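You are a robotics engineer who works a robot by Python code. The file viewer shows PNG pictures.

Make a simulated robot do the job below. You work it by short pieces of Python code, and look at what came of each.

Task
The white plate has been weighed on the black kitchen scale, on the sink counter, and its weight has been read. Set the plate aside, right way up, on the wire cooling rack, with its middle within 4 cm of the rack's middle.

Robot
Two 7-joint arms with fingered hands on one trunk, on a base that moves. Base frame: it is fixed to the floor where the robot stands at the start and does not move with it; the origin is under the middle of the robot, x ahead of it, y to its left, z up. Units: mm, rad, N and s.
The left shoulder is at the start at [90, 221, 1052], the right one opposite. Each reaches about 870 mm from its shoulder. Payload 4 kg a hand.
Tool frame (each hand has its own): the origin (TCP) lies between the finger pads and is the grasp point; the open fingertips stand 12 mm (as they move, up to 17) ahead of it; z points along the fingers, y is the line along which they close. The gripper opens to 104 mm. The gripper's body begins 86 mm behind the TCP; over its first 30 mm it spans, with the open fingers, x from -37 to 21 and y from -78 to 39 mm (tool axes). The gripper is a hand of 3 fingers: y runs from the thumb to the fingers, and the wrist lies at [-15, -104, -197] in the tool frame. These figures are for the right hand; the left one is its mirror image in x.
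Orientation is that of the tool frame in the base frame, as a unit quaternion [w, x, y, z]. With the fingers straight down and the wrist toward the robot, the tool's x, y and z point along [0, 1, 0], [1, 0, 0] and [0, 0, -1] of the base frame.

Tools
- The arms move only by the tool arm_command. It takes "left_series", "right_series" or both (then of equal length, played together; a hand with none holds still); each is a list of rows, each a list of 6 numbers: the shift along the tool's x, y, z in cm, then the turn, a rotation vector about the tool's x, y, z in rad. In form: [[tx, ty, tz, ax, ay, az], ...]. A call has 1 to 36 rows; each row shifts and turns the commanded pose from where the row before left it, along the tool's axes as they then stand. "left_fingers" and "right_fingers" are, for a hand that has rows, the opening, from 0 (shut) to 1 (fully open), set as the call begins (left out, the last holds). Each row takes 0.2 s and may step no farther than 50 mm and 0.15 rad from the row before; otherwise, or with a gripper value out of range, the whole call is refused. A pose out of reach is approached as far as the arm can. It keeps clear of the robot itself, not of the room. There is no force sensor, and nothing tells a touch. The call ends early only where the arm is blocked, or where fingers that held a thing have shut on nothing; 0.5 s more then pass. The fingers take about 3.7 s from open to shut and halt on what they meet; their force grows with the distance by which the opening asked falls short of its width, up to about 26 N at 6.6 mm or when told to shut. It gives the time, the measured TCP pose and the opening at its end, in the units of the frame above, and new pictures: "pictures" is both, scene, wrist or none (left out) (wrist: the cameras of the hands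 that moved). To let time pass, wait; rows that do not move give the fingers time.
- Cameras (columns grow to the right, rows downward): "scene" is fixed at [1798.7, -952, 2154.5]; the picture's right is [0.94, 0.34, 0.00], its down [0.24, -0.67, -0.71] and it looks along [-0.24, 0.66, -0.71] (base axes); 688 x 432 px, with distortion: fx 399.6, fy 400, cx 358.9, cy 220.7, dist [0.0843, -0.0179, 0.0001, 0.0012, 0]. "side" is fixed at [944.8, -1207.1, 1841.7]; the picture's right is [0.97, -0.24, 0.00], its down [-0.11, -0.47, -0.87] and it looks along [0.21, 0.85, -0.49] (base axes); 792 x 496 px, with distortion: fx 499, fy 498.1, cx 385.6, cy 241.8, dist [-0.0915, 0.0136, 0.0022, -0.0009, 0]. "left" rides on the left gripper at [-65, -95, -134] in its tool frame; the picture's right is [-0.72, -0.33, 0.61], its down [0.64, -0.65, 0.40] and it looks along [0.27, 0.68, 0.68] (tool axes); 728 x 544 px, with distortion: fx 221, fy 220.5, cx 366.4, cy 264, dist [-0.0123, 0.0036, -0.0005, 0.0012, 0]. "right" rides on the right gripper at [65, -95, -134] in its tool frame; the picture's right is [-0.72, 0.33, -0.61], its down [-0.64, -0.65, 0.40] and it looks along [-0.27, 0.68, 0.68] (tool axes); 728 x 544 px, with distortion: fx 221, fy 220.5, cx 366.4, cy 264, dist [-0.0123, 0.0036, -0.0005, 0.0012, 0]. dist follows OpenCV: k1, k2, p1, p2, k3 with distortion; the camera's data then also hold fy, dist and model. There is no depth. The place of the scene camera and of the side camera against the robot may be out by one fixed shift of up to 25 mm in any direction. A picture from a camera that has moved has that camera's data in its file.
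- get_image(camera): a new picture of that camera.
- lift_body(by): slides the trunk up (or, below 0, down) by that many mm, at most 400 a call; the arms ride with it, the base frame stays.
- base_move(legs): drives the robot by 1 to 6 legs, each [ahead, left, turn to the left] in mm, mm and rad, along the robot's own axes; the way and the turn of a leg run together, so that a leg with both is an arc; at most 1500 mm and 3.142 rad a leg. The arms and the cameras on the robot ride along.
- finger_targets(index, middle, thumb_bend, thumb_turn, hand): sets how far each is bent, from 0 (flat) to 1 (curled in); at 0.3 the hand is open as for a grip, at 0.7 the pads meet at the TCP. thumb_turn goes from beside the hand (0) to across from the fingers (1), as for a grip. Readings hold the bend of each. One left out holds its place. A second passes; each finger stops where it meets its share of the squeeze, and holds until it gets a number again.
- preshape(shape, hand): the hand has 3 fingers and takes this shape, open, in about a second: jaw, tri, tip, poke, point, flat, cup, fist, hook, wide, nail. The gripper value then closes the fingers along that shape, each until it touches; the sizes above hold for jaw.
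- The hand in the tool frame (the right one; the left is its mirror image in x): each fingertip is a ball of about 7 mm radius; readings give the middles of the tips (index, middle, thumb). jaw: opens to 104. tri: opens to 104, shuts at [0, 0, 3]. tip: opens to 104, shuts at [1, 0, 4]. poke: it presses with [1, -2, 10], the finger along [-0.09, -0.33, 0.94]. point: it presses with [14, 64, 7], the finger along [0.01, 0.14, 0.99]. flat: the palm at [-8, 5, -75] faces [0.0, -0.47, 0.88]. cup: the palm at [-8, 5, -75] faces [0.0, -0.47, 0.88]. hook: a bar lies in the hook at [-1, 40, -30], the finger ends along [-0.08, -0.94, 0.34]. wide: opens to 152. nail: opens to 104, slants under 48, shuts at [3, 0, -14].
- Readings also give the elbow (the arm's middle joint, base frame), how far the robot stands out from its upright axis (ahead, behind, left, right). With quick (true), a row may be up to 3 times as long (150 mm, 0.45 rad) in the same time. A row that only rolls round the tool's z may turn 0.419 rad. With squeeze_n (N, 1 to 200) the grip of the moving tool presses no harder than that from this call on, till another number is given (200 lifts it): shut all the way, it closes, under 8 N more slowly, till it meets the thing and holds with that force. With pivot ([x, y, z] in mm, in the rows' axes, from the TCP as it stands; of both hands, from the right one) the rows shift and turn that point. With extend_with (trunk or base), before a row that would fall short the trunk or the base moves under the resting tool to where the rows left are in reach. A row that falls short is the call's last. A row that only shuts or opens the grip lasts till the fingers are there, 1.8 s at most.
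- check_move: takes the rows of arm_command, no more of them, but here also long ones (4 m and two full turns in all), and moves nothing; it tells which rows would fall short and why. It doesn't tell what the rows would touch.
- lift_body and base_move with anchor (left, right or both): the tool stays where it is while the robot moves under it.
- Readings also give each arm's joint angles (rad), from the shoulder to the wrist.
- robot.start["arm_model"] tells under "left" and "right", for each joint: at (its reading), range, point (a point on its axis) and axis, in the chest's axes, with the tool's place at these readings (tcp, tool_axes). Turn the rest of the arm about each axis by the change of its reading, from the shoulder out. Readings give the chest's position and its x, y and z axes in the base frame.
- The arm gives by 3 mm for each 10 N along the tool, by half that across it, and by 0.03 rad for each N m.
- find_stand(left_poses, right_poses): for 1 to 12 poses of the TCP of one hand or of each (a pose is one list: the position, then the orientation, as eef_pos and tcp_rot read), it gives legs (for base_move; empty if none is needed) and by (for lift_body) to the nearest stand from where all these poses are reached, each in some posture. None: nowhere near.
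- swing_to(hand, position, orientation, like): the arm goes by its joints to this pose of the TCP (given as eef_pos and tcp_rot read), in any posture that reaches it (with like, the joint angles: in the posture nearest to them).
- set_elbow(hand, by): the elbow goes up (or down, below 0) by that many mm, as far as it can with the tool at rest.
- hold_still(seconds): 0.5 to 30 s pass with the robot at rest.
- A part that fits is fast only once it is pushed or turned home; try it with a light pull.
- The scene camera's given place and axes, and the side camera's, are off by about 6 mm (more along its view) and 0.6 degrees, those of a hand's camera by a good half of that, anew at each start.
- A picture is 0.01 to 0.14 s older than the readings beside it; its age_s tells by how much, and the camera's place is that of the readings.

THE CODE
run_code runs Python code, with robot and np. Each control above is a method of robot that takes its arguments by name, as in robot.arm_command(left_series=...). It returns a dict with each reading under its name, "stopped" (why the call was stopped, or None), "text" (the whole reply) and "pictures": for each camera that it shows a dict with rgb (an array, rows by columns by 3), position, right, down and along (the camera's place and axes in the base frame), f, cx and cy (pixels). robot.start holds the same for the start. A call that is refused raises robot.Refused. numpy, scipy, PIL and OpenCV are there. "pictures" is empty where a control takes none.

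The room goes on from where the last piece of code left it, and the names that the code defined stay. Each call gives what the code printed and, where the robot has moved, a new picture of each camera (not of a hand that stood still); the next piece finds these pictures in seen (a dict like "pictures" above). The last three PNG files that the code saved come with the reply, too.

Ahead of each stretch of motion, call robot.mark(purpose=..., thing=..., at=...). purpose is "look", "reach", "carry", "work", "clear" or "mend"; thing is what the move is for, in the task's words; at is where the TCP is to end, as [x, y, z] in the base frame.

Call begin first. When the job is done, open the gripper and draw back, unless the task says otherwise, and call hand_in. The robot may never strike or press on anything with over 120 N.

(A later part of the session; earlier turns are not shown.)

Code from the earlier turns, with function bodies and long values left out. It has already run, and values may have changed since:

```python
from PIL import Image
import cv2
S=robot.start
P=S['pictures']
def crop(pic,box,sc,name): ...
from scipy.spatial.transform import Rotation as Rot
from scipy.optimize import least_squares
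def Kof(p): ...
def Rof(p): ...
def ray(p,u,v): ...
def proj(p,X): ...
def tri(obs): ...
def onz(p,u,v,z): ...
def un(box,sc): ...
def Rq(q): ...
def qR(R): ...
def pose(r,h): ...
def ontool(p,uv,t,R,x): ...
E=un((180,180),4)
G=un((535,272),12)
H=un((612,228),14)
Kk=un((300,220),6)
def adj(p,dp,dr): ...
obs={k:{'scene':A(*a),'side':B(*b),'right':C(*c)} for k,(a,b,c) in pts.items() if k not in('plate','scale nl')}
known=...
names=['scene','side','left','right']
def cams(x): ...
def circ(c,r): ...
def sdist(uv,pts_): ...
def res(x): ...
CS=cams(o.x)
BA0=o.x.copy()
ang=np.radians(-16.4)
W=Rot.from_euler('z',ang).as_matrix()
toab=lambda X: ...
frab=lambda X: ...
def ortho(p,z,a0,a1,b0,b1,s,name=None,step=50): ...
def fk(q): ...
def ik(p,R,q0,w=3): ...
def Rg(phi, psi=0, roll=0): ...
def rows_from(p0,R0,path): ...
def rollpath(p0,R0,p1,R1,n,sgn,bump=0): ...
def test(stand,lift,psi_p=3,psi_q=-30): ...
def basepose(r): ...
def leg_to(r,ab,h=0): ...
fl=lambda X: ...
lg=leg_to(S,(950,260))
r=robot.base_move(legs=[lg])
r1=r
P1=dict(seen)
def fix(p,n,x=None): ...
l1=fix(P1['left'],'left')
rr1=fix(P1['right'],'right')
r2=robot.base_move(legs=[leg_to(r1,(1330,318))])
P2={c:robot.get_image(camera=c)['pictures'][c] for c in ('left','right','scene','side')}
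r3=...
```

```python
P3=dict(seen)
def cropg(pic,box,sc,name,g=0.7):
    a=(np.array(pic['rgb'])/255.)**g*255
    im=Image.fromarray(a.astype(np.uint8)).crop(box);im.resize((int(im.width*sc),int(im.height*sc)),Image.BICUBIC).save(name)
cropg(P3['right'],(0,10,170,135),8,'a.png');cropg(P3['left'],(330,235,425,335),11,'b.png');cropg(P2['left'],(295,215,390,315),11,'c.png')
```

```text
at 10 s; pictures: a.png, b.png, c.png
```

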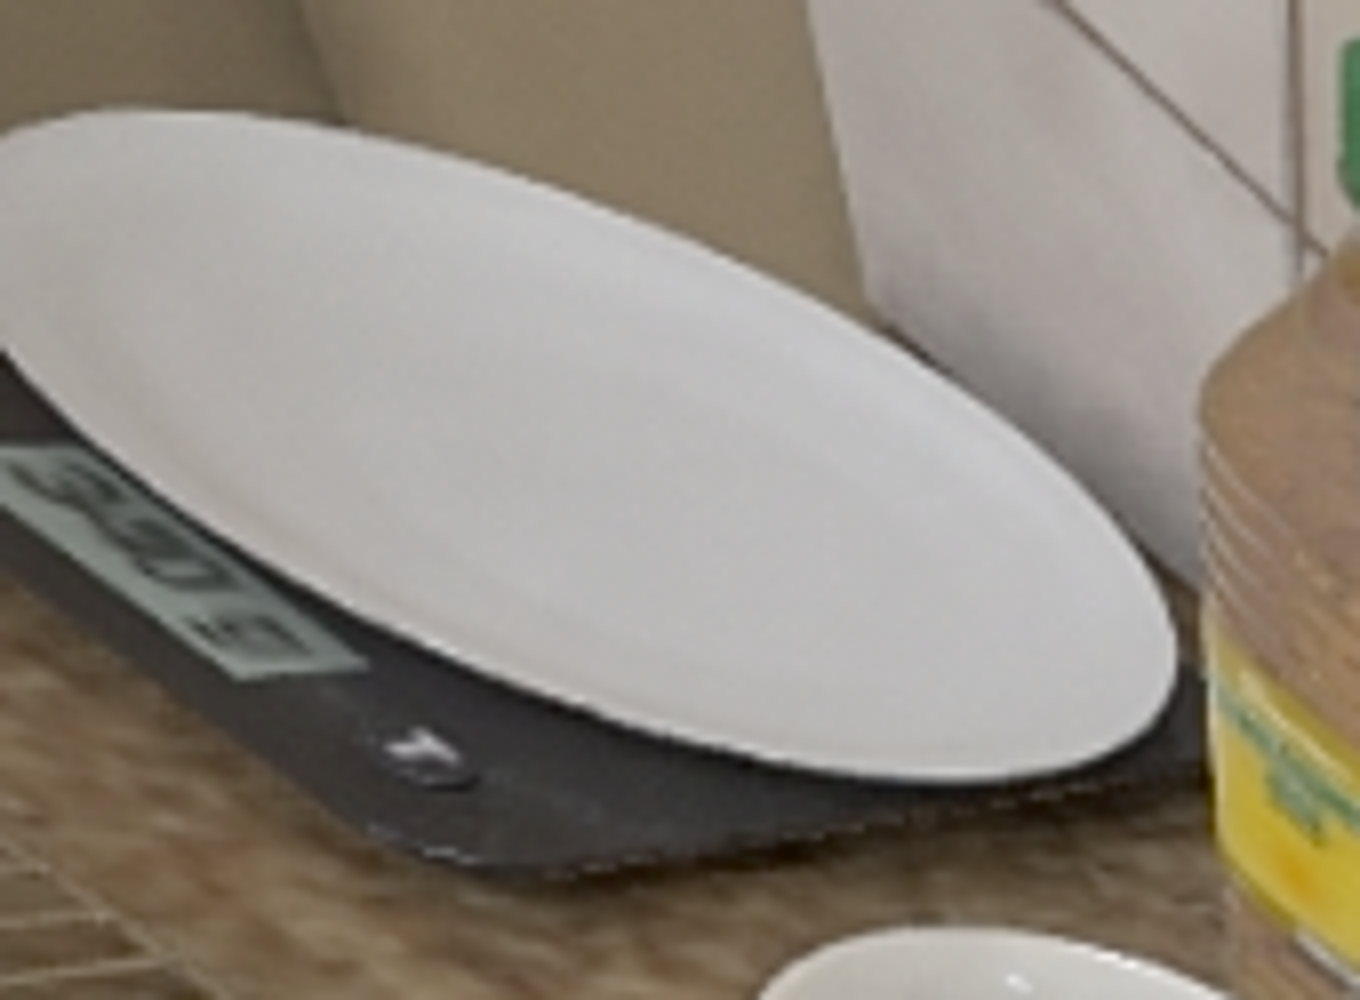

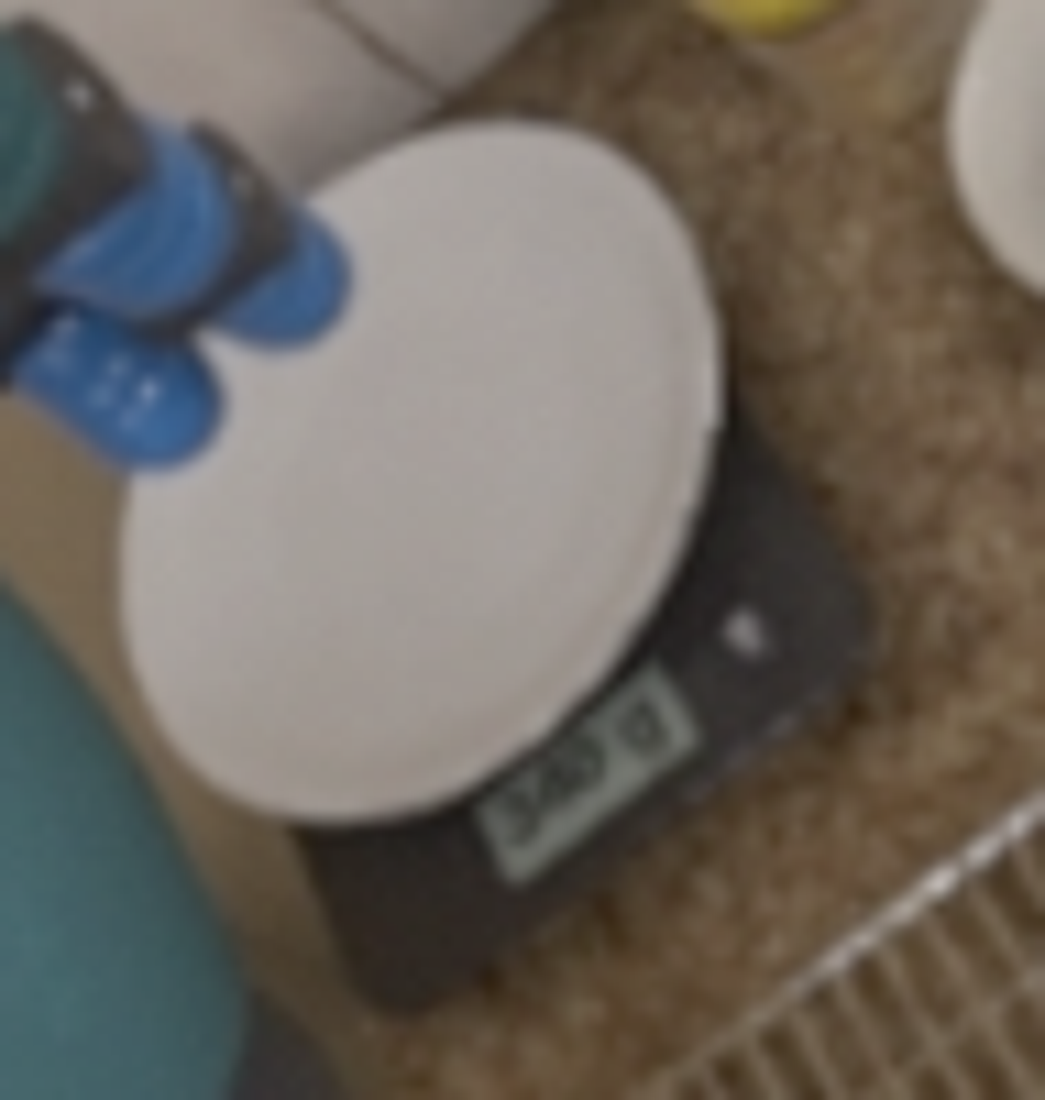

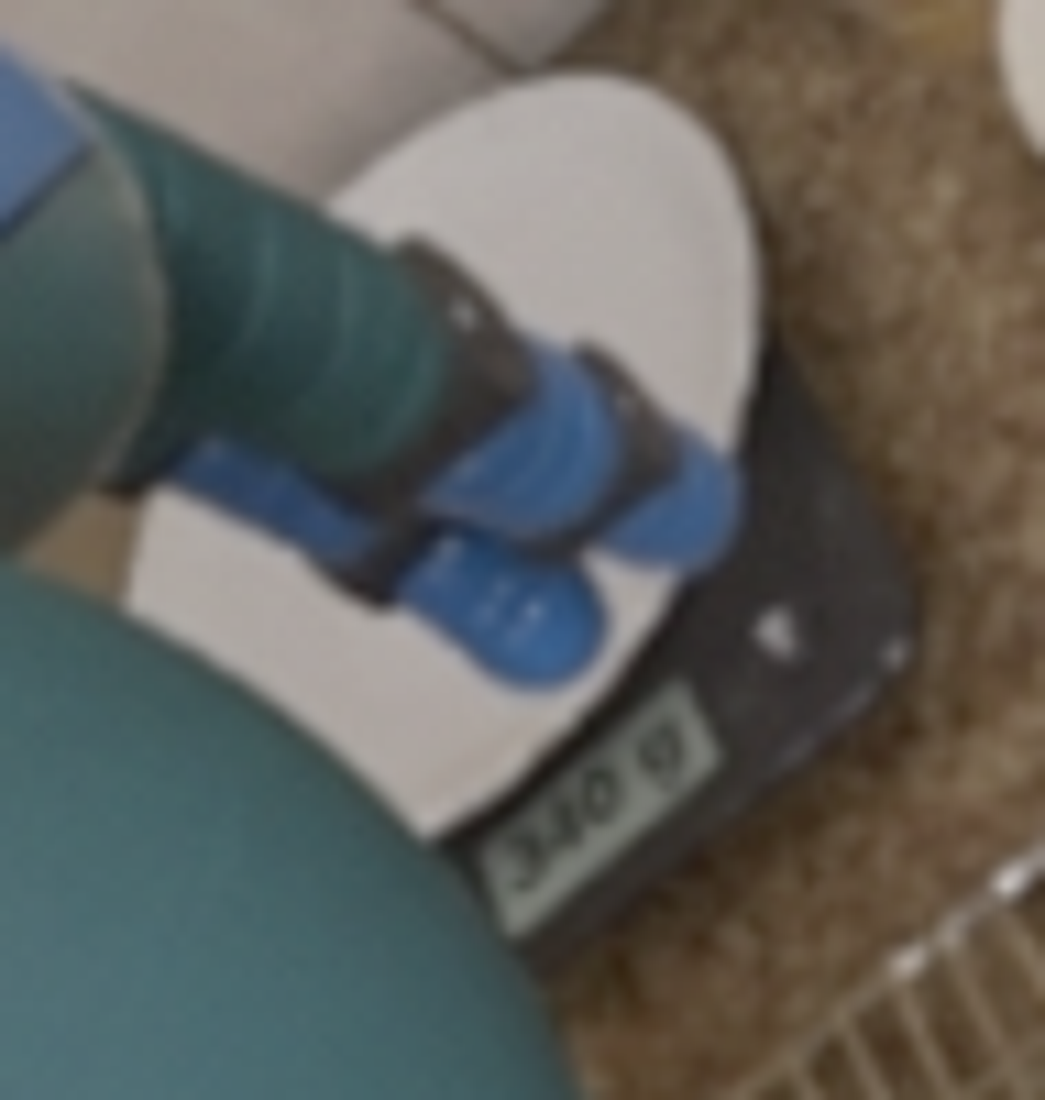

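```python
from scipy.ndimage import map_coordinates, gaussian_filter
views={'sc0':('scene',P['scene']),'sd0':('side',P['side']),'l0':('left',P['left']),'r0':('right',P['right']),'l1':('left',P1['left']),'r1':('right',P1['right']),'l2':('left',P2['left']),'r2':('right',P2['right']),'l3':('left',P3['left']),'r3':('right',P3['right'])}
m0={'scene':'sc0','side':'sd0','left':'l0','right':'r0'}
OB={k:{m0[c]:uv for c,uv in v.items()} for k,v in obs.items() if k[:4] in('tile','knob','peda','milk')}
a3=un((0,10),8);b3=un((330,235),11);b2=un((295,215),11);b1=un((275,130),9);a1=un((150,0),9)
OB['dFR']={'r3':a3(238,682),'l3':b3(698,742),'l2':b2(724,757),'l1':b1(372,775),'r1':a1(268,108),'sc0':G(168,365),'sd0':H(283,437)}
OB['dBR']={'r3':a3(372,669),'l3':b3(655,663),'l2':b2(681,679),'l1':b1(352,742),'r1':a1(345,118),'sc0':G(245,410)}
OB['dFL']={'l3':b3(513,889),'l2':b2(511,940),'sc0':G(232,236),'sd0':H(192,308)}
OB['dBL']={'l3':b3(474,806),'l2':b2(473,853)}
OB['T']={'r3':a3(420,750),'l3':b3(744,632),'l2':b2(777,632),'l1':b1(402,706),'r1':a1(388,182),'sc0':G(188,442),'sd0':H(372,468)}
OB['knob1'].update(l1=(451,307),r1=(89,191));OB['knob2'].update(l1=(474,290),r1=(123,214))
OB['tile0'].update(l1=(169.5,127),l2=(125,152),l3=(207,197.5))
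KN=[(m0[c],X,uv) for c,X,uv in known if c in('scene','side')]
TIPS=[('left',S['left_fingertips'][0],b3(280,278)),('left',S['left_fingertips'][1],b3(155,402)),('left',S['left_fingertips'][2],E(900,843)),('right',S['right_fingertips'][0],Kk(447,227)),('right',S['right_fingertips'][1],Kk(518,295)),('right',S['right_fingertips'][2],Kk(152,992))]
cur={k:fix(p,n) for k,(n,p) in views.items()}
def gray(p): return np.array(p['rgb'],float).mean(2)
def rim_edges(p,X,w=5,minc=22):
    g=np.array(p['rgb'],float);mn=g.min(2);uv=proj(p,X);c=uv.mean(0);out=[]
    for i in range(0,len(uv)-1,12):
        t=uv[i+1]-uv[i];n=np.array([t[1],-t[0]]);n/=np.linalg.norm(n)
        if n@(uv[i]-c)<0:n=-n
        s=np.arange(-w-2,w+2.01,0.125);q=uv[i]+s[:,None]*n
        if q.min()<1 or q[:,0].max()>g.shape[1]-2 or q[:,1].max()>g.shape[0]-2: continue
        col=np.array([map_coordinates(g[...,k],[q[:,1],q[:,0]],order=1) for k in range(3)]).T
        v=gaussian_filter(col.min(1),4);d=-np.gradient(v);j=16+np.argmax(d[16:-16]);ci,co=col[j-16],col[j+16]
        if ci.min()-co.min()<minc or np.ptp(ci)>22 or ci.min()<110 or co[2]>co[0]+8 or co[1]>co[0]+4: continue
        out.append(q[j])
    return np.array(out)
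RIM={k:rim_edges(cur[k],circ(BA0[27:30],100),w) for k,w in [('sc0',2),('sd0',2),('l1',3),('r1',4),('l2',4),('r2',5),('l3',4),('r3',5)]}
print({k:len(v) for k,v in RIM.items()})
def plane_matches(ka,kb,z,box,tag):
    a0,a1_,b0,b1_=box;s=0.7
    ia=cv2.GaussianBlur(cv2.cvtColor(ortho(cur[ka],z,a0,a1_,b0,b1_,s,step=10000),cv2.COLOR_RGB2GRAY),(0,0),1);ib=cv2.GaussianBlur(cv2.cvtColor(ortho(cur[kb],z,a0,a1_,b0,b1_,s,step=10000),cv2.COLOR_RGB2GRAY),(0,0),1)
    ia=ia.astype(np.float32)-cv2.GaussianBlur(ia.astype(np.float32),(0,0),4);ib=ib.astype(np.float32)-cv2.GaussianBlur(ib.astype(np.float32),(0,0),4)
    n=0;h=14;m=9
    for y in range(h+m,ia.shape[0]-h-m,45):
        for x in range(h+m,ia.shape[1]-h-m,45):
            T=ia[y-h:y+h+1,x-h:x+h+1]
            if T.std()<1.5 or T.std()>9: continue
            c=cv2.matchTemplate(ib[y-h-m:y+h+m+1,x-h-m:x+h+m+1],T,cv2.TM_CCOEFF_NORMED);j,i=np.unravel_index(c.argmax(),c.shape)
            if c.max()<0.78 or min(i,j)==0 or max(i,j)==2*m: continue
            dx=i-m+0.5*(c[j,i-1]-c[j,i+1])/(c[j,i-1]-2*c[j,i]+c[j,i+1]);dy=j-m+0.5*(c[j-1,i]-c[j+1,i])/(c[j-1,i]-2*c[j,i]+c[j+1,i])
            PM.append((ka,proj(cur[ka],frab([a0+x/s,b1_-y/s,z]))[0],kb,proj(cur[kb],frab([a0+(x+dx)/s,b1_-(y+dy)/s,z]))[0]));n+=1
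    return n
PM=[]
for ka,kb in [('l3','l2'),('l3','r3'),('r3','r2'),('l2','r2'),('l3','sc0'),('r3','sc0'),('l1','l3'),('r1','r3'),('sd0','r3')]: print(ka,kb,plane_matches(ka,kb,908,(1690,2300,10,780),''))
def norm_uv(p,uv): return cv2.undistortPointsIter(np.array(uv,float).reshape(-1,1,2),Kof(p),np.array(p['dist'],float),None,None,(3,100,1e-9)).reshape(-1,2)
def solveBA():
    vk=list(views);ks=list(OB);nv=len(vk)
    X0=np.array([tri([(cur[c],uv) for c,uv in OB[k].items()])[0] for k in ks])
    pm={}
    for ka,ua,kb,ub in PM: pm.setdefault((ka,kb),[]).append(np.r_[norm_uv(views[ka][1],ua)[0],1,ub])
    pm={k:np.array(v) for k,v in pm.items()}
    def cams(x):
        cs={}
        for j,k in enumerate(vk):
            n,p=views[k];cs[k]=adj(fix(p,n,x),x[32+6*j:35+6*j],x[35+6*j:38+6*j]/1000)
        return cs
    def res(x):
        cs=cams(x);r=[]
        for i in range(4):
            s=(4,6) if i<2 else (2.2,4); r+=[x[6*i:6*i+3]/s[0],x[6*i+3:6*i+6]/s[1]]
        r+=[x[24:27]/12,(x[32:32+6*nv].reshape(-1,6)/[.7,.7,.7,1.5,1.5,1.5]).ravel()]
        for c,X,uv in KN: r.append((proj(cs[c],X)[0]-uv)/1.0)
        for n,X,uv in TIPS:
            t,R=pose(S,n);r.append((proj(fix(P[n],n,x),t+R@np.array(X))[0]-uv)/0.8)
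        XX=x[32+6*nv:].reshape(-1,3)
        for j,k in enumerate(ks):
            for c,uv in OB[k].items(): r.append((proj(cs[c],XX[j])[0]-uv)/0.5)
        for c in RIM:
            if len(RIM[c]): r.append(sdist(proj(cs[c],circ(x[27:30],x[30])),RIM[c])/0.7)
        for (ka,kb),v in pm.items():
            d=v[:,:3]@Rof(cs[ka]);X=cs[ka]['position']+d*((x[31]-cs[ka]['position'][2])/d[:,2:3]);r.append(((proj(cs[kb],X)-v[:,3:])/0.5).ravel())
        return np.concatenate(r)
    o=least_squares(res,np.r_[BA0[:31],908,np.zeros(6*nv),X0.ravel()],loss='soft_l1',max_nfev=40)
    print('cost',o.cost,len(o.fun));print(o.x[:24].reshape(4,6),o.x[24:27]);print('plate',toab(o.x[27:30]),o.x[30],'counter',o.x[31])
    for j,k in enumerate(vk):print(k,o.x[32+6*j:38+6*j])
    XX=o.x[32+6*nv:].reshape(-1,3)
    for j,k in enumerate(ks):print(k,toab(XX[j]))
    return o.x,cams(o.x)
BA1,cur=solveBA()
```

```text
{'sc0': 35, 'sd0': 53, 'l1': 46, 'r1': 27, 'l2': 34, 'r2': 23, 'l3': 43, 'r3': 51}
l3 l2 46
l3 r3 25
r3 r2 29
l2 r2 16
l3 sc0 17
r3 sc0 20
l1 l3 11
r1 r3 20
sd0 r3 27
cost 110.50348207544869 963
[[ 2.83 -0.37 -3.14 -6.37 -4.78  0.87]
 [-2.45  2.46  2.4  -0.87  0.91 -0.3 ]
 [ 0.74 -3.48  0.83 -0.94 -9.39  0.76]
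 [ 1.15 -0.61 -0.95  2.97  0.79  2.35]] [ 9.53  6.65 -9.33]
plate [2183.06  699.57  944.58] 100.57263964674169 counter 906.9499725103364
sc0 [ 0.07 -0.01 -0.08 -0.28 -0.24  0.05]
sd0 [-0.06  0.06  0.06 -0.05  0.06 -0.02]
l0 [ 0.04  0.01  0.05  0.72 -0.49  0.79]
r0 [-0.2  -0.07 -0.14 -1.04  2.29  0.67]
l1 [ 0.02  0.57 -0.21 -0.14  0.33  0.09]
r1 [ 0.14  0.12  0.17  0.12 -0.5  -0.95]
l2 [ 1.16 -0.18 -0.04 -0.88  0.31  0.34]
r2 [-0.   -0.56  0.13 -0.83  0.32 -0.4 ]
l3 [ 0.11 -0.43 -0.15  0.21 -1.5  -0.87]
r3 [-0.11 -0.49 -0.45  1.38 -0.75  1.31]
milk cap [2214.43  391.55 1139.9 ]
knob1 [1674.3   528.98  604.63]
knob2 [1675.95  444.63  603.4 ]
tile0 [2319.65  798.34 1346.23]
tile1 [2317.23  796.25 1199.47]
tile2 [2317.12  798.41 1052.15]
tile3 [2316.98  648.87 1201.02]
pedal [1317.02  651.05   28.18]
dFR [2066.56  669.52  924.2 ]
dBR [2090.7   669.34  925.13]
dFL [2066.15  729.86  925.11]
dBL [2090.34  729.7   927.52]
T [2079.44  644.55  927.96]
at 10 s; pictures: none, as the robot has not moved
```

```python
from scipy.spatial.transform import Slerp
def poseab(r,h='left'):
    p,R=pose(r,h);return toab(p),W.T@R
def resample(path,mm=35,rad=0.14,ramp=2):
    ps=np.array([p for p,_ in path],float);Rs=Rot.from_matrix(np.array([R for _,R in path]))
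    c=np.maximum(np.linalg.norm(np.diff(ps,axis=0),axis=1)/mm,(Rs[:-1].inv()*Rs[1:]).magnitude()/rad)+1e-9;s=np.r_[0,np.cumsum(c)]
    n=1
    while True:
        w=np.array([min(1,(i+1)/(ramp+1),(n-i)/(ramp+1)) for i in range(n)])
        if w.sum()>=s[-1]:break
        n+=1
    u=np.minimum(np.cumsum(w)/w.sum()*s[-1],s[-1]);sl=Slerp(s,Rs)
    return [(np.array([np.interp(t,s,ps[:,k]) for k in range(3)]),sl(t).as_matrix()) for t in u]
p0,R0=poseab(r3);PSI=2;PHI=47
tgt=np.array([2058,696,962.])
path=resample([(p0,R0)]+rollpath(p0,R0,tgt,Rg(PHI,PSI),100,1,bump=35),rad=0.145)
rows=rows_from(p0,R0,path);print(len(rows),np.abs(np.array(rows)).max(0))
print(np.array([p for p,_ in path])[::3])
extra=rows_from(*path[-1],[(np.array([2108,697,942.]),Rg(PHI,PSI))])
c=robot.check_move(left_series=rows+extra);print(c['text'])
if c.get('every row is in reach') is not None or 'every row is in reach' in c['text']:
    robot.mark(purpose='reach',thing='white plate',at=fl(tgt))
    r4=robot.arm_command(left_series=rows,left_fingers=0.22,pictures='none');print(r4['text']);print(poseab(r4))
```

```text
24 [0.94 0.76 2.   0.02 0.08 0.13]
[[1851.58  575.76 1268.98]
 [1867.12  601.69 1238.8 ]
 [1889.7   630.45 1206.83]
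 [1917.8   656.07 1173.31]
 [1950.32  676.25 1135.  ]
 [1984.98  689.67 1090.02]
 [2018.9   696.16 1038.26]
 [2049.15  696.77  981.5 ]]
left hand would fall short: row 25 (row 25: joint 7 at its end (1 is at the shoulder); short by 32.0 mm and 0.0 rad; no clear posture reaches the last pose from here; it does with the base 100.0 mm ahead and 0.0 to the left; it does with the tool turned by [-0.122, -0.506, 0.0] rad about the base axes; with extend_with the robot looks for a place from which the rows are in reach)
left fingertips at the last pose, as now bent (base frame): [[2181.0, 89.0, 903.0], [2177.0, 73.0, 902.0], [2262.0, 62.0, 984.0]]
at 10 s; pictures: scene, side
```

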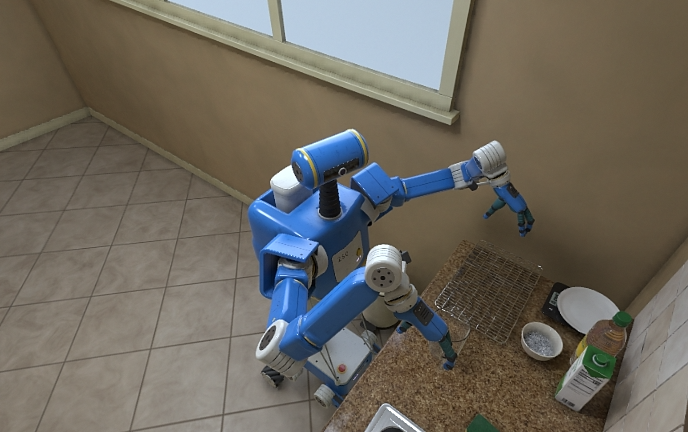

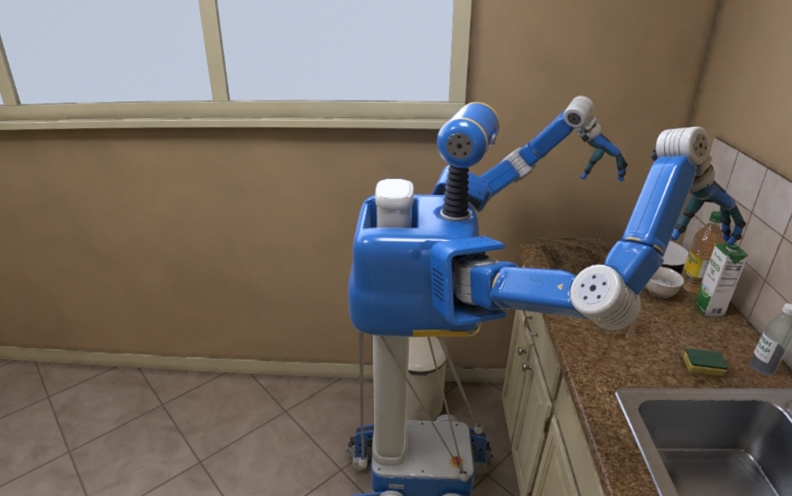

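```python
PL=np.array([2183,699.6,0]);RK=np.array([1872,612,0])
U=lambda psi:np.array([np.cos(np.radians(psi)),np.sin(np.radians(psi)),0]);Z=np.array([0,0,1.])
def test2(d,psi_p,phi,psi_q=-30):
    off=np.array([d[0],d[1],0]);u=U(psi_p);v=U(psi_q);g=RK-80*v
    path=rollpath(p0,R0,PL-125*u+962*Z-off,Rg(phi,psi_p),12,1,35)
    for p,R in [(PL-76*u+940*Z,Rg(phi,psi_p)),(PL-80*u+965*Z,Rg(20,psi_p)),(PL-90*u+990*Z,Rg(-3,psi_p)),((1930,680,1010),Rg(-3,psi_q/2)),(g+990*Z,Rg(0,psi_q)),(g+965*Z,Rg(25,psi_q)),(g+945*Z,Rg(45,psi_q)),(g-40*v+950*Z,Rg(45,psi_q))]:
        path.append((np.array(p)-off,R))
    r=robot.check_move(left_series=rows_from(p0,R0,path));print(d,psi_p,phi,r['text'].split('\n')[0][:200])
for d in [(25,30),(35,30),(45,30)]:
    for psi in (2,7): test2(d,psi,47)
for uv in [(603,458),(617,472)]: print('wheel',toab(onz(cur['l3'],*uv,55)))
_=ortho(cur['l3'],929,1680,2120,380,850,2,'a.png');_=ortho(cur['l2'],929,1680,2120,380,850,2,'b.png');_=ortho(cur['sc0'],929,1680,2120,380,850,2,'c.png')
```

```text
(25, 30) 2 47 every row is in reach
(25, 30) 7 47 every row is in reach
(35, 30) 2 47 every row is in reach
(35, 30) 7 47 every row is in reach
(45, 30) 2 47 every row is in reach
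(45, 30) 7 47 every row is in reach
wheel [1550.82  547.09   55.  ]
wheel [1510.38  542.17   55.  ]
at 10 s; pictures: scene, side, a.png, b.png, c.png
```

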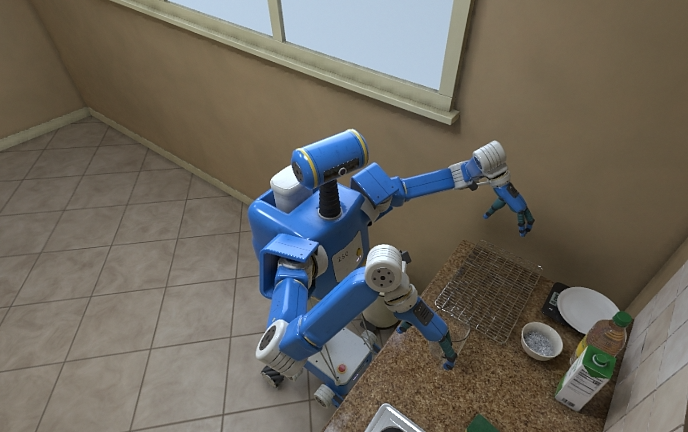

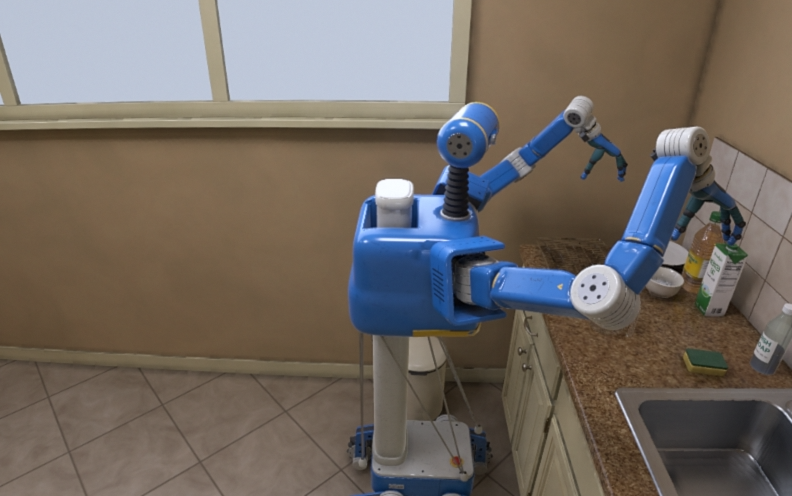

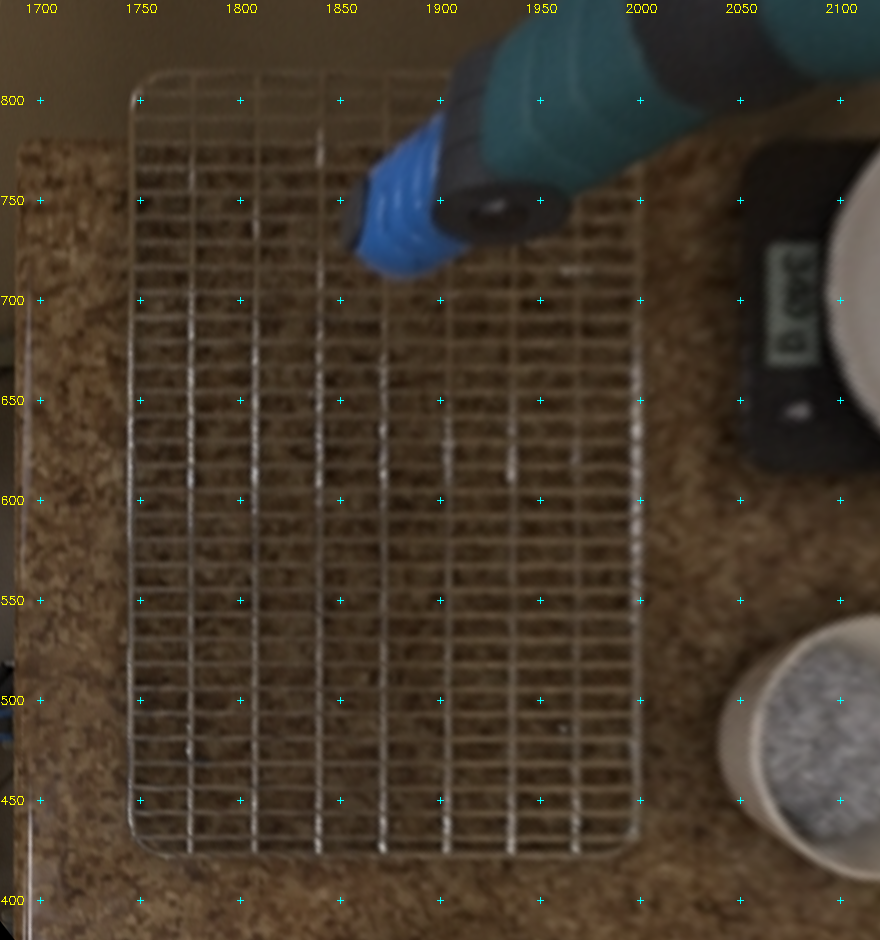

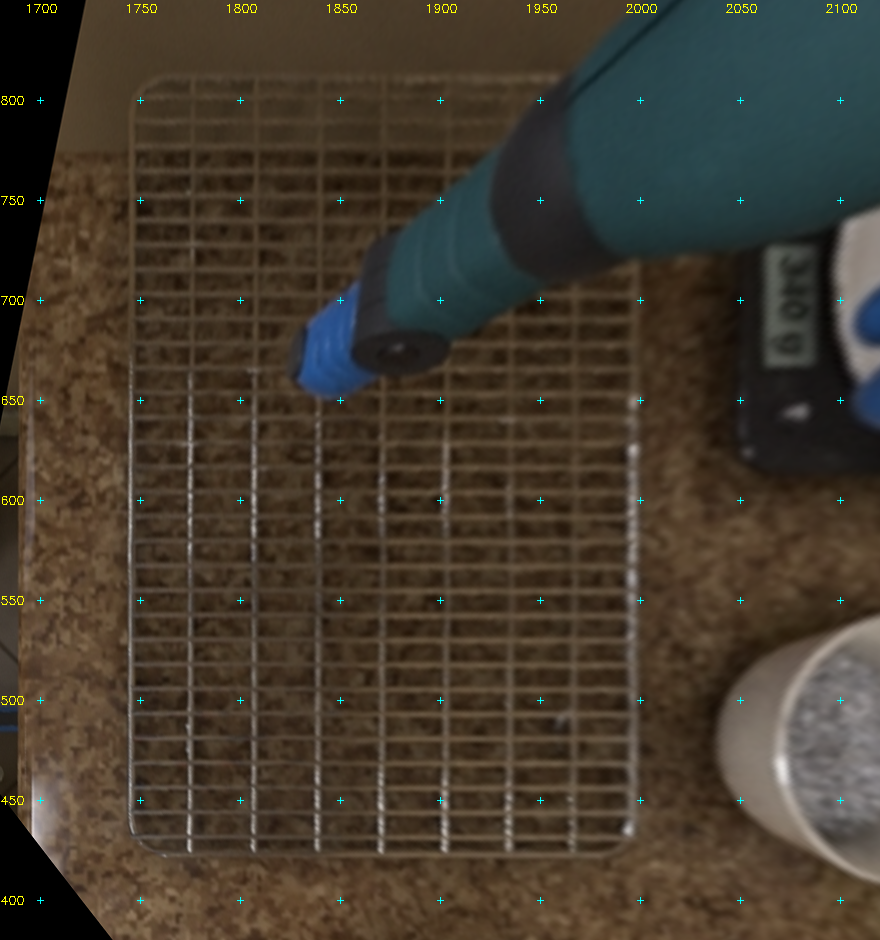

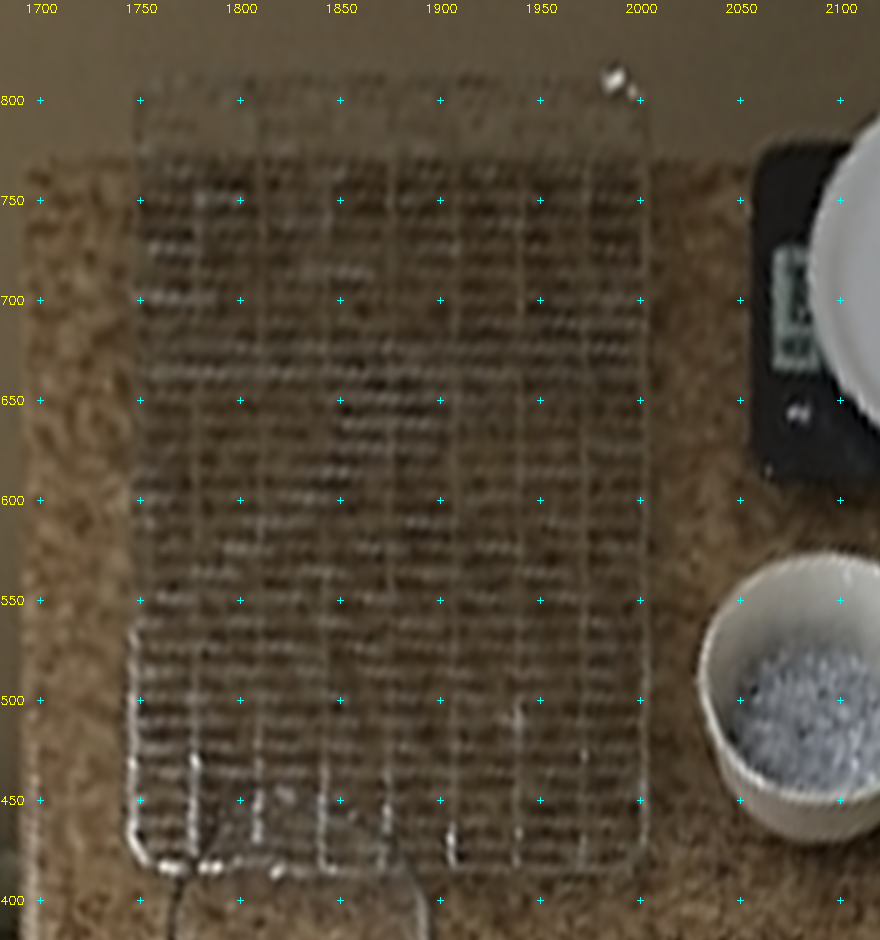

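```python
RK=np.array([1873,618,0.]);PSI=2;PHI=47
tgt=PL-122*U(PSI)+958*Z
robot.mark(purpose='reach',thing='white plate',at=fl(tgt))
r3b=robot.base_move(legs=[[33,30,0]]);print(r3b['stopped'],basepose(r3b))
p0,R0=poseab(r3b)
path=resample([(p0,R0)]+rollpath(p0,R0,tgt,Rg(PHI,PSI),100,1,bump=35),rad=0.145)
rows=rows_from(p0,R0,path)
extra=rows_from(*path[-1],[(PL-76*U(PSI)+940*Z,Rg(PHI,PSI))])
c=robot.check_move(left_series=rows+extra);print(c['text'])
if not r3b['stopped'] and 'every row is in reach' in c['text']:
    r4=robot.arm_command(left_series=rows,left_fingers=0.22,pictures='none');print(r4['text']);print(poseab(r4),tgt)
```

```text
None (array([1354.03,  343.06]), np.float64(-0.004766002672929981))
every row is in reach
left fingertips at the last pose, as now bent (base frame): [[2179.0, 88.0, 899.0], [2175.0, 72.0, 898.0], [2260.0, 61.0, 980.0]]
time: 17.9
left_eef_pos: [2173.4, 85.5, 960.4]
left_tcp_rot: [0.225, -0.571, 0.735, -0.288]
left_finger_gap: 23.2
left_shape: jaw
left_bend: [0.62, 0.61, 0.61, 1.0]
left_fingertips: [[-6.1, 17.4, 4.1], [10.8, 18.6, 3.6], [0.6, -19.4, 3.0]]
left_joint angles: [1.155, 0.995, -0.946, 1.169, 1.377, -1.55, -2.73]
left_elbow: [1838.4, 256.8, 1159.3]
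right_eef_pos: [1839.5, -475.1, 1354.2]
right_tcp_rot: [-0.001, 0.802, 0.597, -0.001]
right_finger_gap: 103.7
right_shape: jaw
right_bend: [0.3, 0.3, 0.3, 0.97]
right_fingertips: [[5.9, 58.1, 2.5], [-11.7, 59.2, 3.9], [-0.3, -58.4, 1.7]]
right_joint angles: [1.669, 1.251, -0.625, 1.541, -1.702, 1.906, -2.515]
right_elbow: [1542.1, -564.9, 1313.0]
left joints allow a turn about the tool's z of: [0.698, -2.269]
trunk travel left (down, up): [-593.0, 347.0]
robot x, y, heading: [1395.6, -53.5, -0.291]
stands out: [731.0, 342.0, 495.0, 522.0]
chest position: [1398.5, -56.5, 1175.7]
chest axes: [[0.9579, -0.2869, -0.0029], [0.2869, 0.9579, 0.0], [0.0028, -0.0008, 1.0]]
(array([2060.83,  695.66,  960.4 ]), array([[ 0.04, -0.73,  0.68],
       [-1.  , -0.03,  0.03],
       [-0.  , -0.68, -0.73]])) [2061.07  695.34  958.  ]
at 18 s; pictures: scene, right, left, side
```

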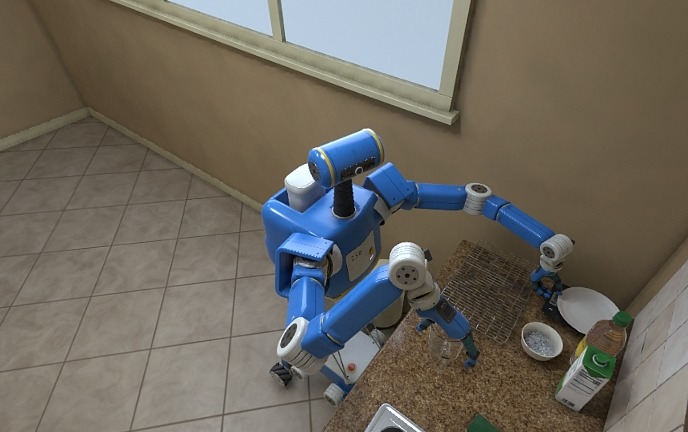

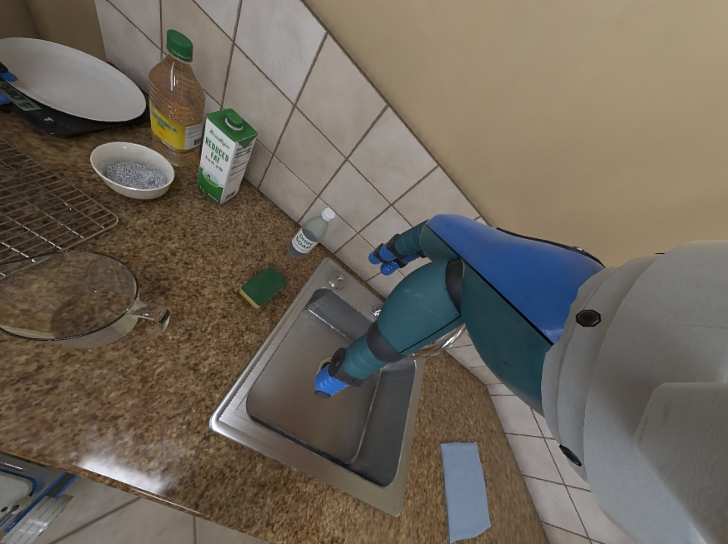

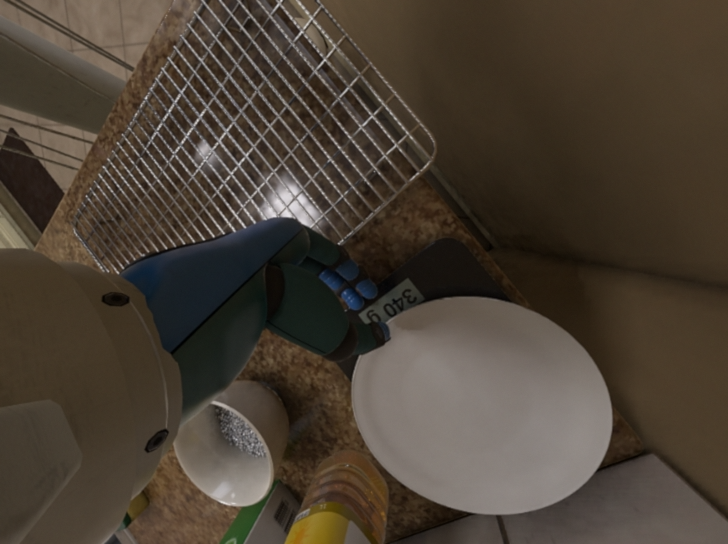

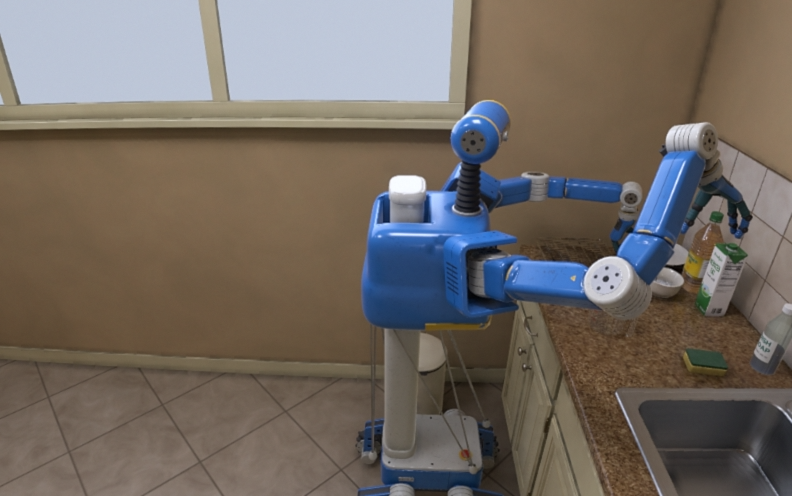

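```python
P4=dict(seen)
def avg(c,n=6):
    ps=[robot.get_image(camera=c)['pictures'][c] for _ in range(n)];p=dict(ps[0]);p['rgb']=np.mean([q['rgb'] for q in ps],0);return p
L4=avg('left');R4=avg('right')
cropg(L4,(300,230,460,380),8,'a.png',0.55)
g=gaussian_filter(gray(L4),0.8)[285:525,340:625];g2=g-gaussian_filter(np.where(g>70,g,0),14)/np.maximum(gaussian_filter((g>70)*1.,14),1e-3)
Image.fromarray(np.clip(128+g2*18,0,255).astype(np.uint8)).resize((285*4,240*4),Image.BICUBIC).save('b.png')
cropg(R4,(0,50,100,145),10,'c.png')
```

```text
at 18 s; pictures: a.png, b.png, c.png
```

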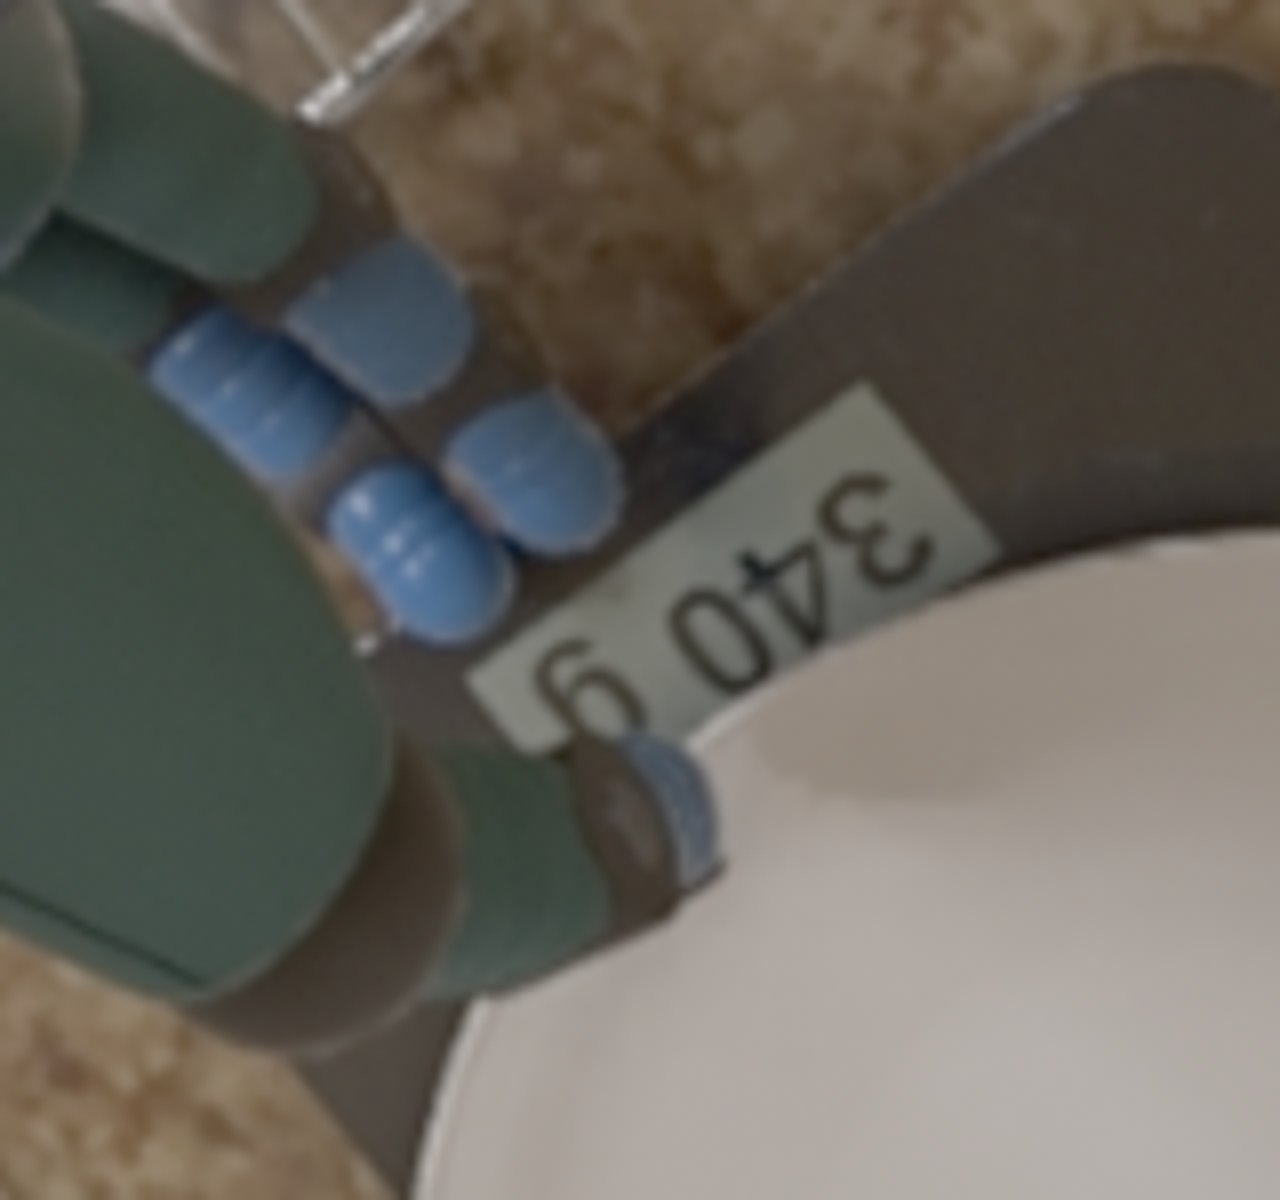

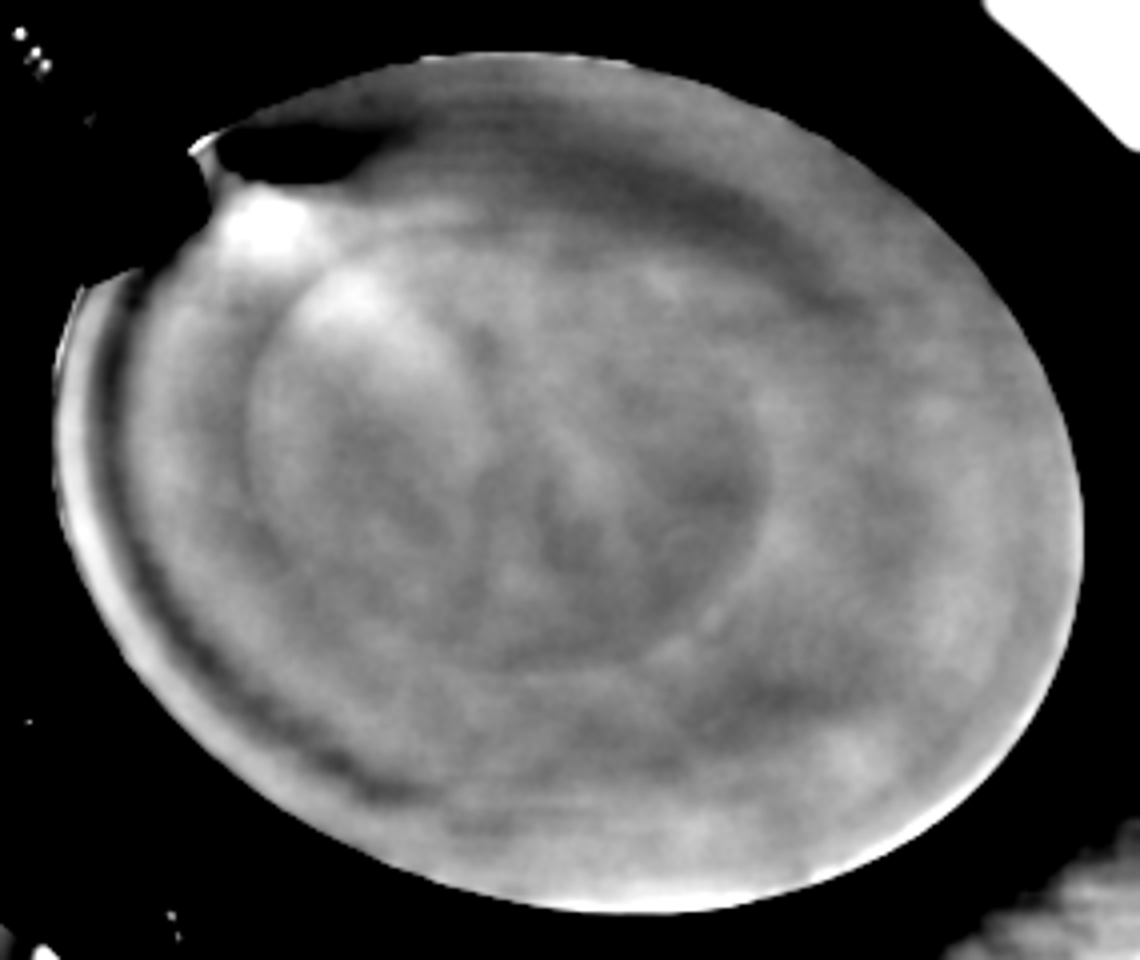

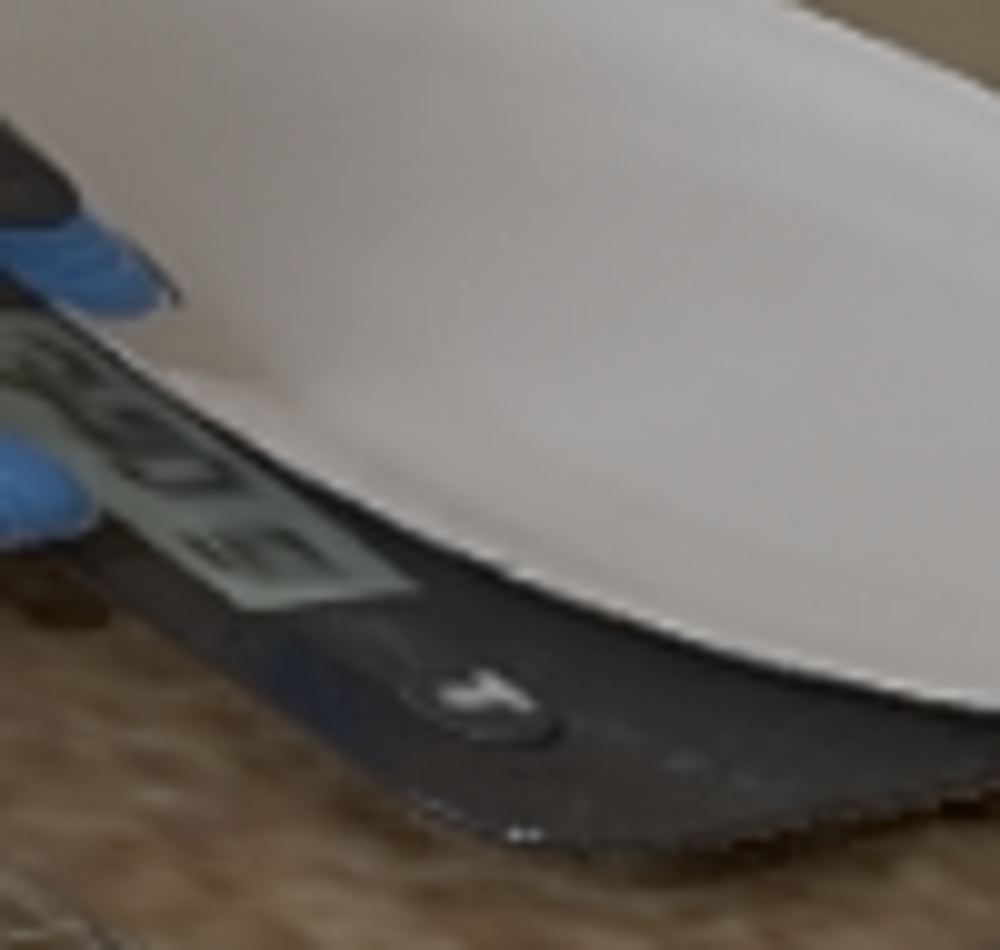

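```python
a4=un((300,230),8);c4=un((0,50),10);b4=un((340,285),4)
views['l4']=('left',L4);views['r4']=('right',R4);cur['l4']=fix(L4,'left',BA1);cur['r4']=fix(R4,'right',BA1)
OB['dFR'].update(l4=a4(463,676),r4=c4(238,612));OB['dBR'].update(r4=c4(425,592));OB['dFL'].update(l4=a4(866,379));OB['dBL'].update(l4=a4(1005,551));OB['T'].update(r4=c4(487,695))
TIPS+=[('left',r4['left_fingertips'][0],a4(556,488)),('left',r4['left_fingertips'][1],a4(449,578))]
t4,R4_=pose(r4,'left');f4=t4+np.array(r4['left_fingertips'])@R4_.T;print(toab(f4))
print(proj(cur['r4'],f4),c4(92,268),c4(25,492));print(proj(cur['l4'],f4),a4(556,488),a4(449,578))
KN+=[('r4',f4[2],c4(92,268)),('r4',f4[1],c4(25,492))]
def bright(p,k):
    q=dict(p);q['rgb']=np.clip(np.array(p['rgb'],float)*k,0,255);return q
RIM['l4']=rim_edges(bright(cur['l4'],1.35),circ(BA1[27:30],BA1[30]),6);RIM['r4']=rim_edges(bright(cur['r4'],1.1),circ(BA1[27:30],BA1[30]),4);print(len(RIM['l4']),len(RIM['r4']))
print(plane_matches('l4','l3',907,(1975,2075,520,790),''),plane_matches('l4','r3',907,(1975,2075,520,790),''),plane_matches('l4','l3',907,(2050,2300,555,615),''),plane_matches('r4','r3',907,(1690,2300,10,780),''))
BA2,cur=solveBA()
PL=toab(BA2[27:30]);PLz=PL[2];PL[2]=0
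for nm,pp in [('well',[(247,420),(285,310),(370,245),(700,345),(755,410),(772,490),(735,580),(660,645),(520,672),(290,565),(255,490)]),('lip',[(105,300),(88,400),(100,510),(150,620),(240,712),(350,785),(1030,530),(1000,700)])]:
    uv=[b4(*x) for x in pp];o_=least_squares(lambda x:sdist(proj(cur['l4'],circ(frab(PL+Z*x[0]),x[1])),uv),[935,70]);print(nm,o_.x,o_.fun)
for n,uv,x in [('tip',(556,488),-6),('dip',(470,410),-7),('pip',(315,250),-9)]: print(n,ontool(cur['l4'],a4(*uv),t4,R4_,x))
print('thumb ip',ontool(cur['l4'],a4(633,825),t4,R4_,-9))
```

```text
[[2050.65  701.42  945.57]
 [2050.06  684.48  945.09]
 [2077.1   695.65  971.4 ]]
[[-19.96  83.59]
 [ -7.53  92.82]
 [ -0.63  71.14]] (8.7, 76.3) (2.0, 98.7)
[[372.55 291.67]
 [357.35 302.38]
 [382.67 333.97]] (369.0, 290.5) (355.625, 301.75)
21 44
0 0 0 45
cost 236.056240471629 1150
[[ 1.51 -0.75 -1.73 -6.6  -3.58  2.56]
 [-0.87  2.06  2.04 -0.99  2.77  1.02]
 [ 0.92 -3.59 -2.19  0.6  -8.97  1.99]
 [ 1.59 -1.26 -2.96  1.73  2.84  3.6 ]] [10.41  8.98 -9.71]
plate [2178.63  699.7   947.83] 100.12028624404601 counter 910.0570474064779
sc0 [ 0.04 -0.02 -0.05 -0.28 -0.19  0.15]
sd0 [-0.03  0.06  0.06 -0.06  0.16  0.06]
l0 [ 0.01 -0.06  0.02  0.08 -0.21  0.7 ]
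r0 [-0.09 -0.03 -0.1  -0.53  0.61  0.22]
l1 [-0.23  0.31 -0.15 -0.22  1.06  0.3 ]
r1 [ 0.57  0.22  0.29  0.01 -1.33 -0.75]
l2 [ 0.6   0.35 -0.42 -0.28  0.72  0.3 ]
r2 [-0.03 -0.24 -0.16 -0.74  0.69 -0.22]
l3 [-0.19  0.07 -0.24  0.9  -1.06 -1.04]
r3 [-0.56 -0.24 -0.58  1.71 -1.02  1.76]
l4 [ 0.11 -0.04 -0.14  0.41 -0.98  0.11]
r4 [-0.1  -0.38 -0.12 -0.37  2.57 -0.  ]
milk cap [2210.62  392.74 1142.34]
knob1 [1672.15  529.45  607.66]
knob2 [1673.85  445.09  606.5 ]
tile0 [2314.71  798.45 1348.16]
tile1 [2312.59  797.23 1201.75]
tile2 [2312.59  799.47 1054.66]
tile3 [2312.59  650.06 1203.3 ]
pedal [1315.05  651.48   31.09]
dFR [2061.57  669.32  928.02]
dBR [2086.69  669.52  928.31]
dFL [2061.77  730.01  928.2 ]
dBL [2085.76  730.23  930.31]
T [2075.52  644.77  931.15]
well [932.84  54.59] [ 0.2   1.19  1.88 -4.33 -0.93  0.39 -0.59  0.    0.2   2.29  0.84]
lip [943.17  92.48] [ 0.75 -1.16 -1.59 -1.76 -3.7  -4.08  0.65  5.98]
tip [-6.   15.86 -0.78]
dip [ -7.    19.78 -14.14]
pip [ -9.    29.04 -35.26]
thumb ip [ -9.   -31.15 -21.06]
at 18 s; pictures: none, as the robot has not moved
```

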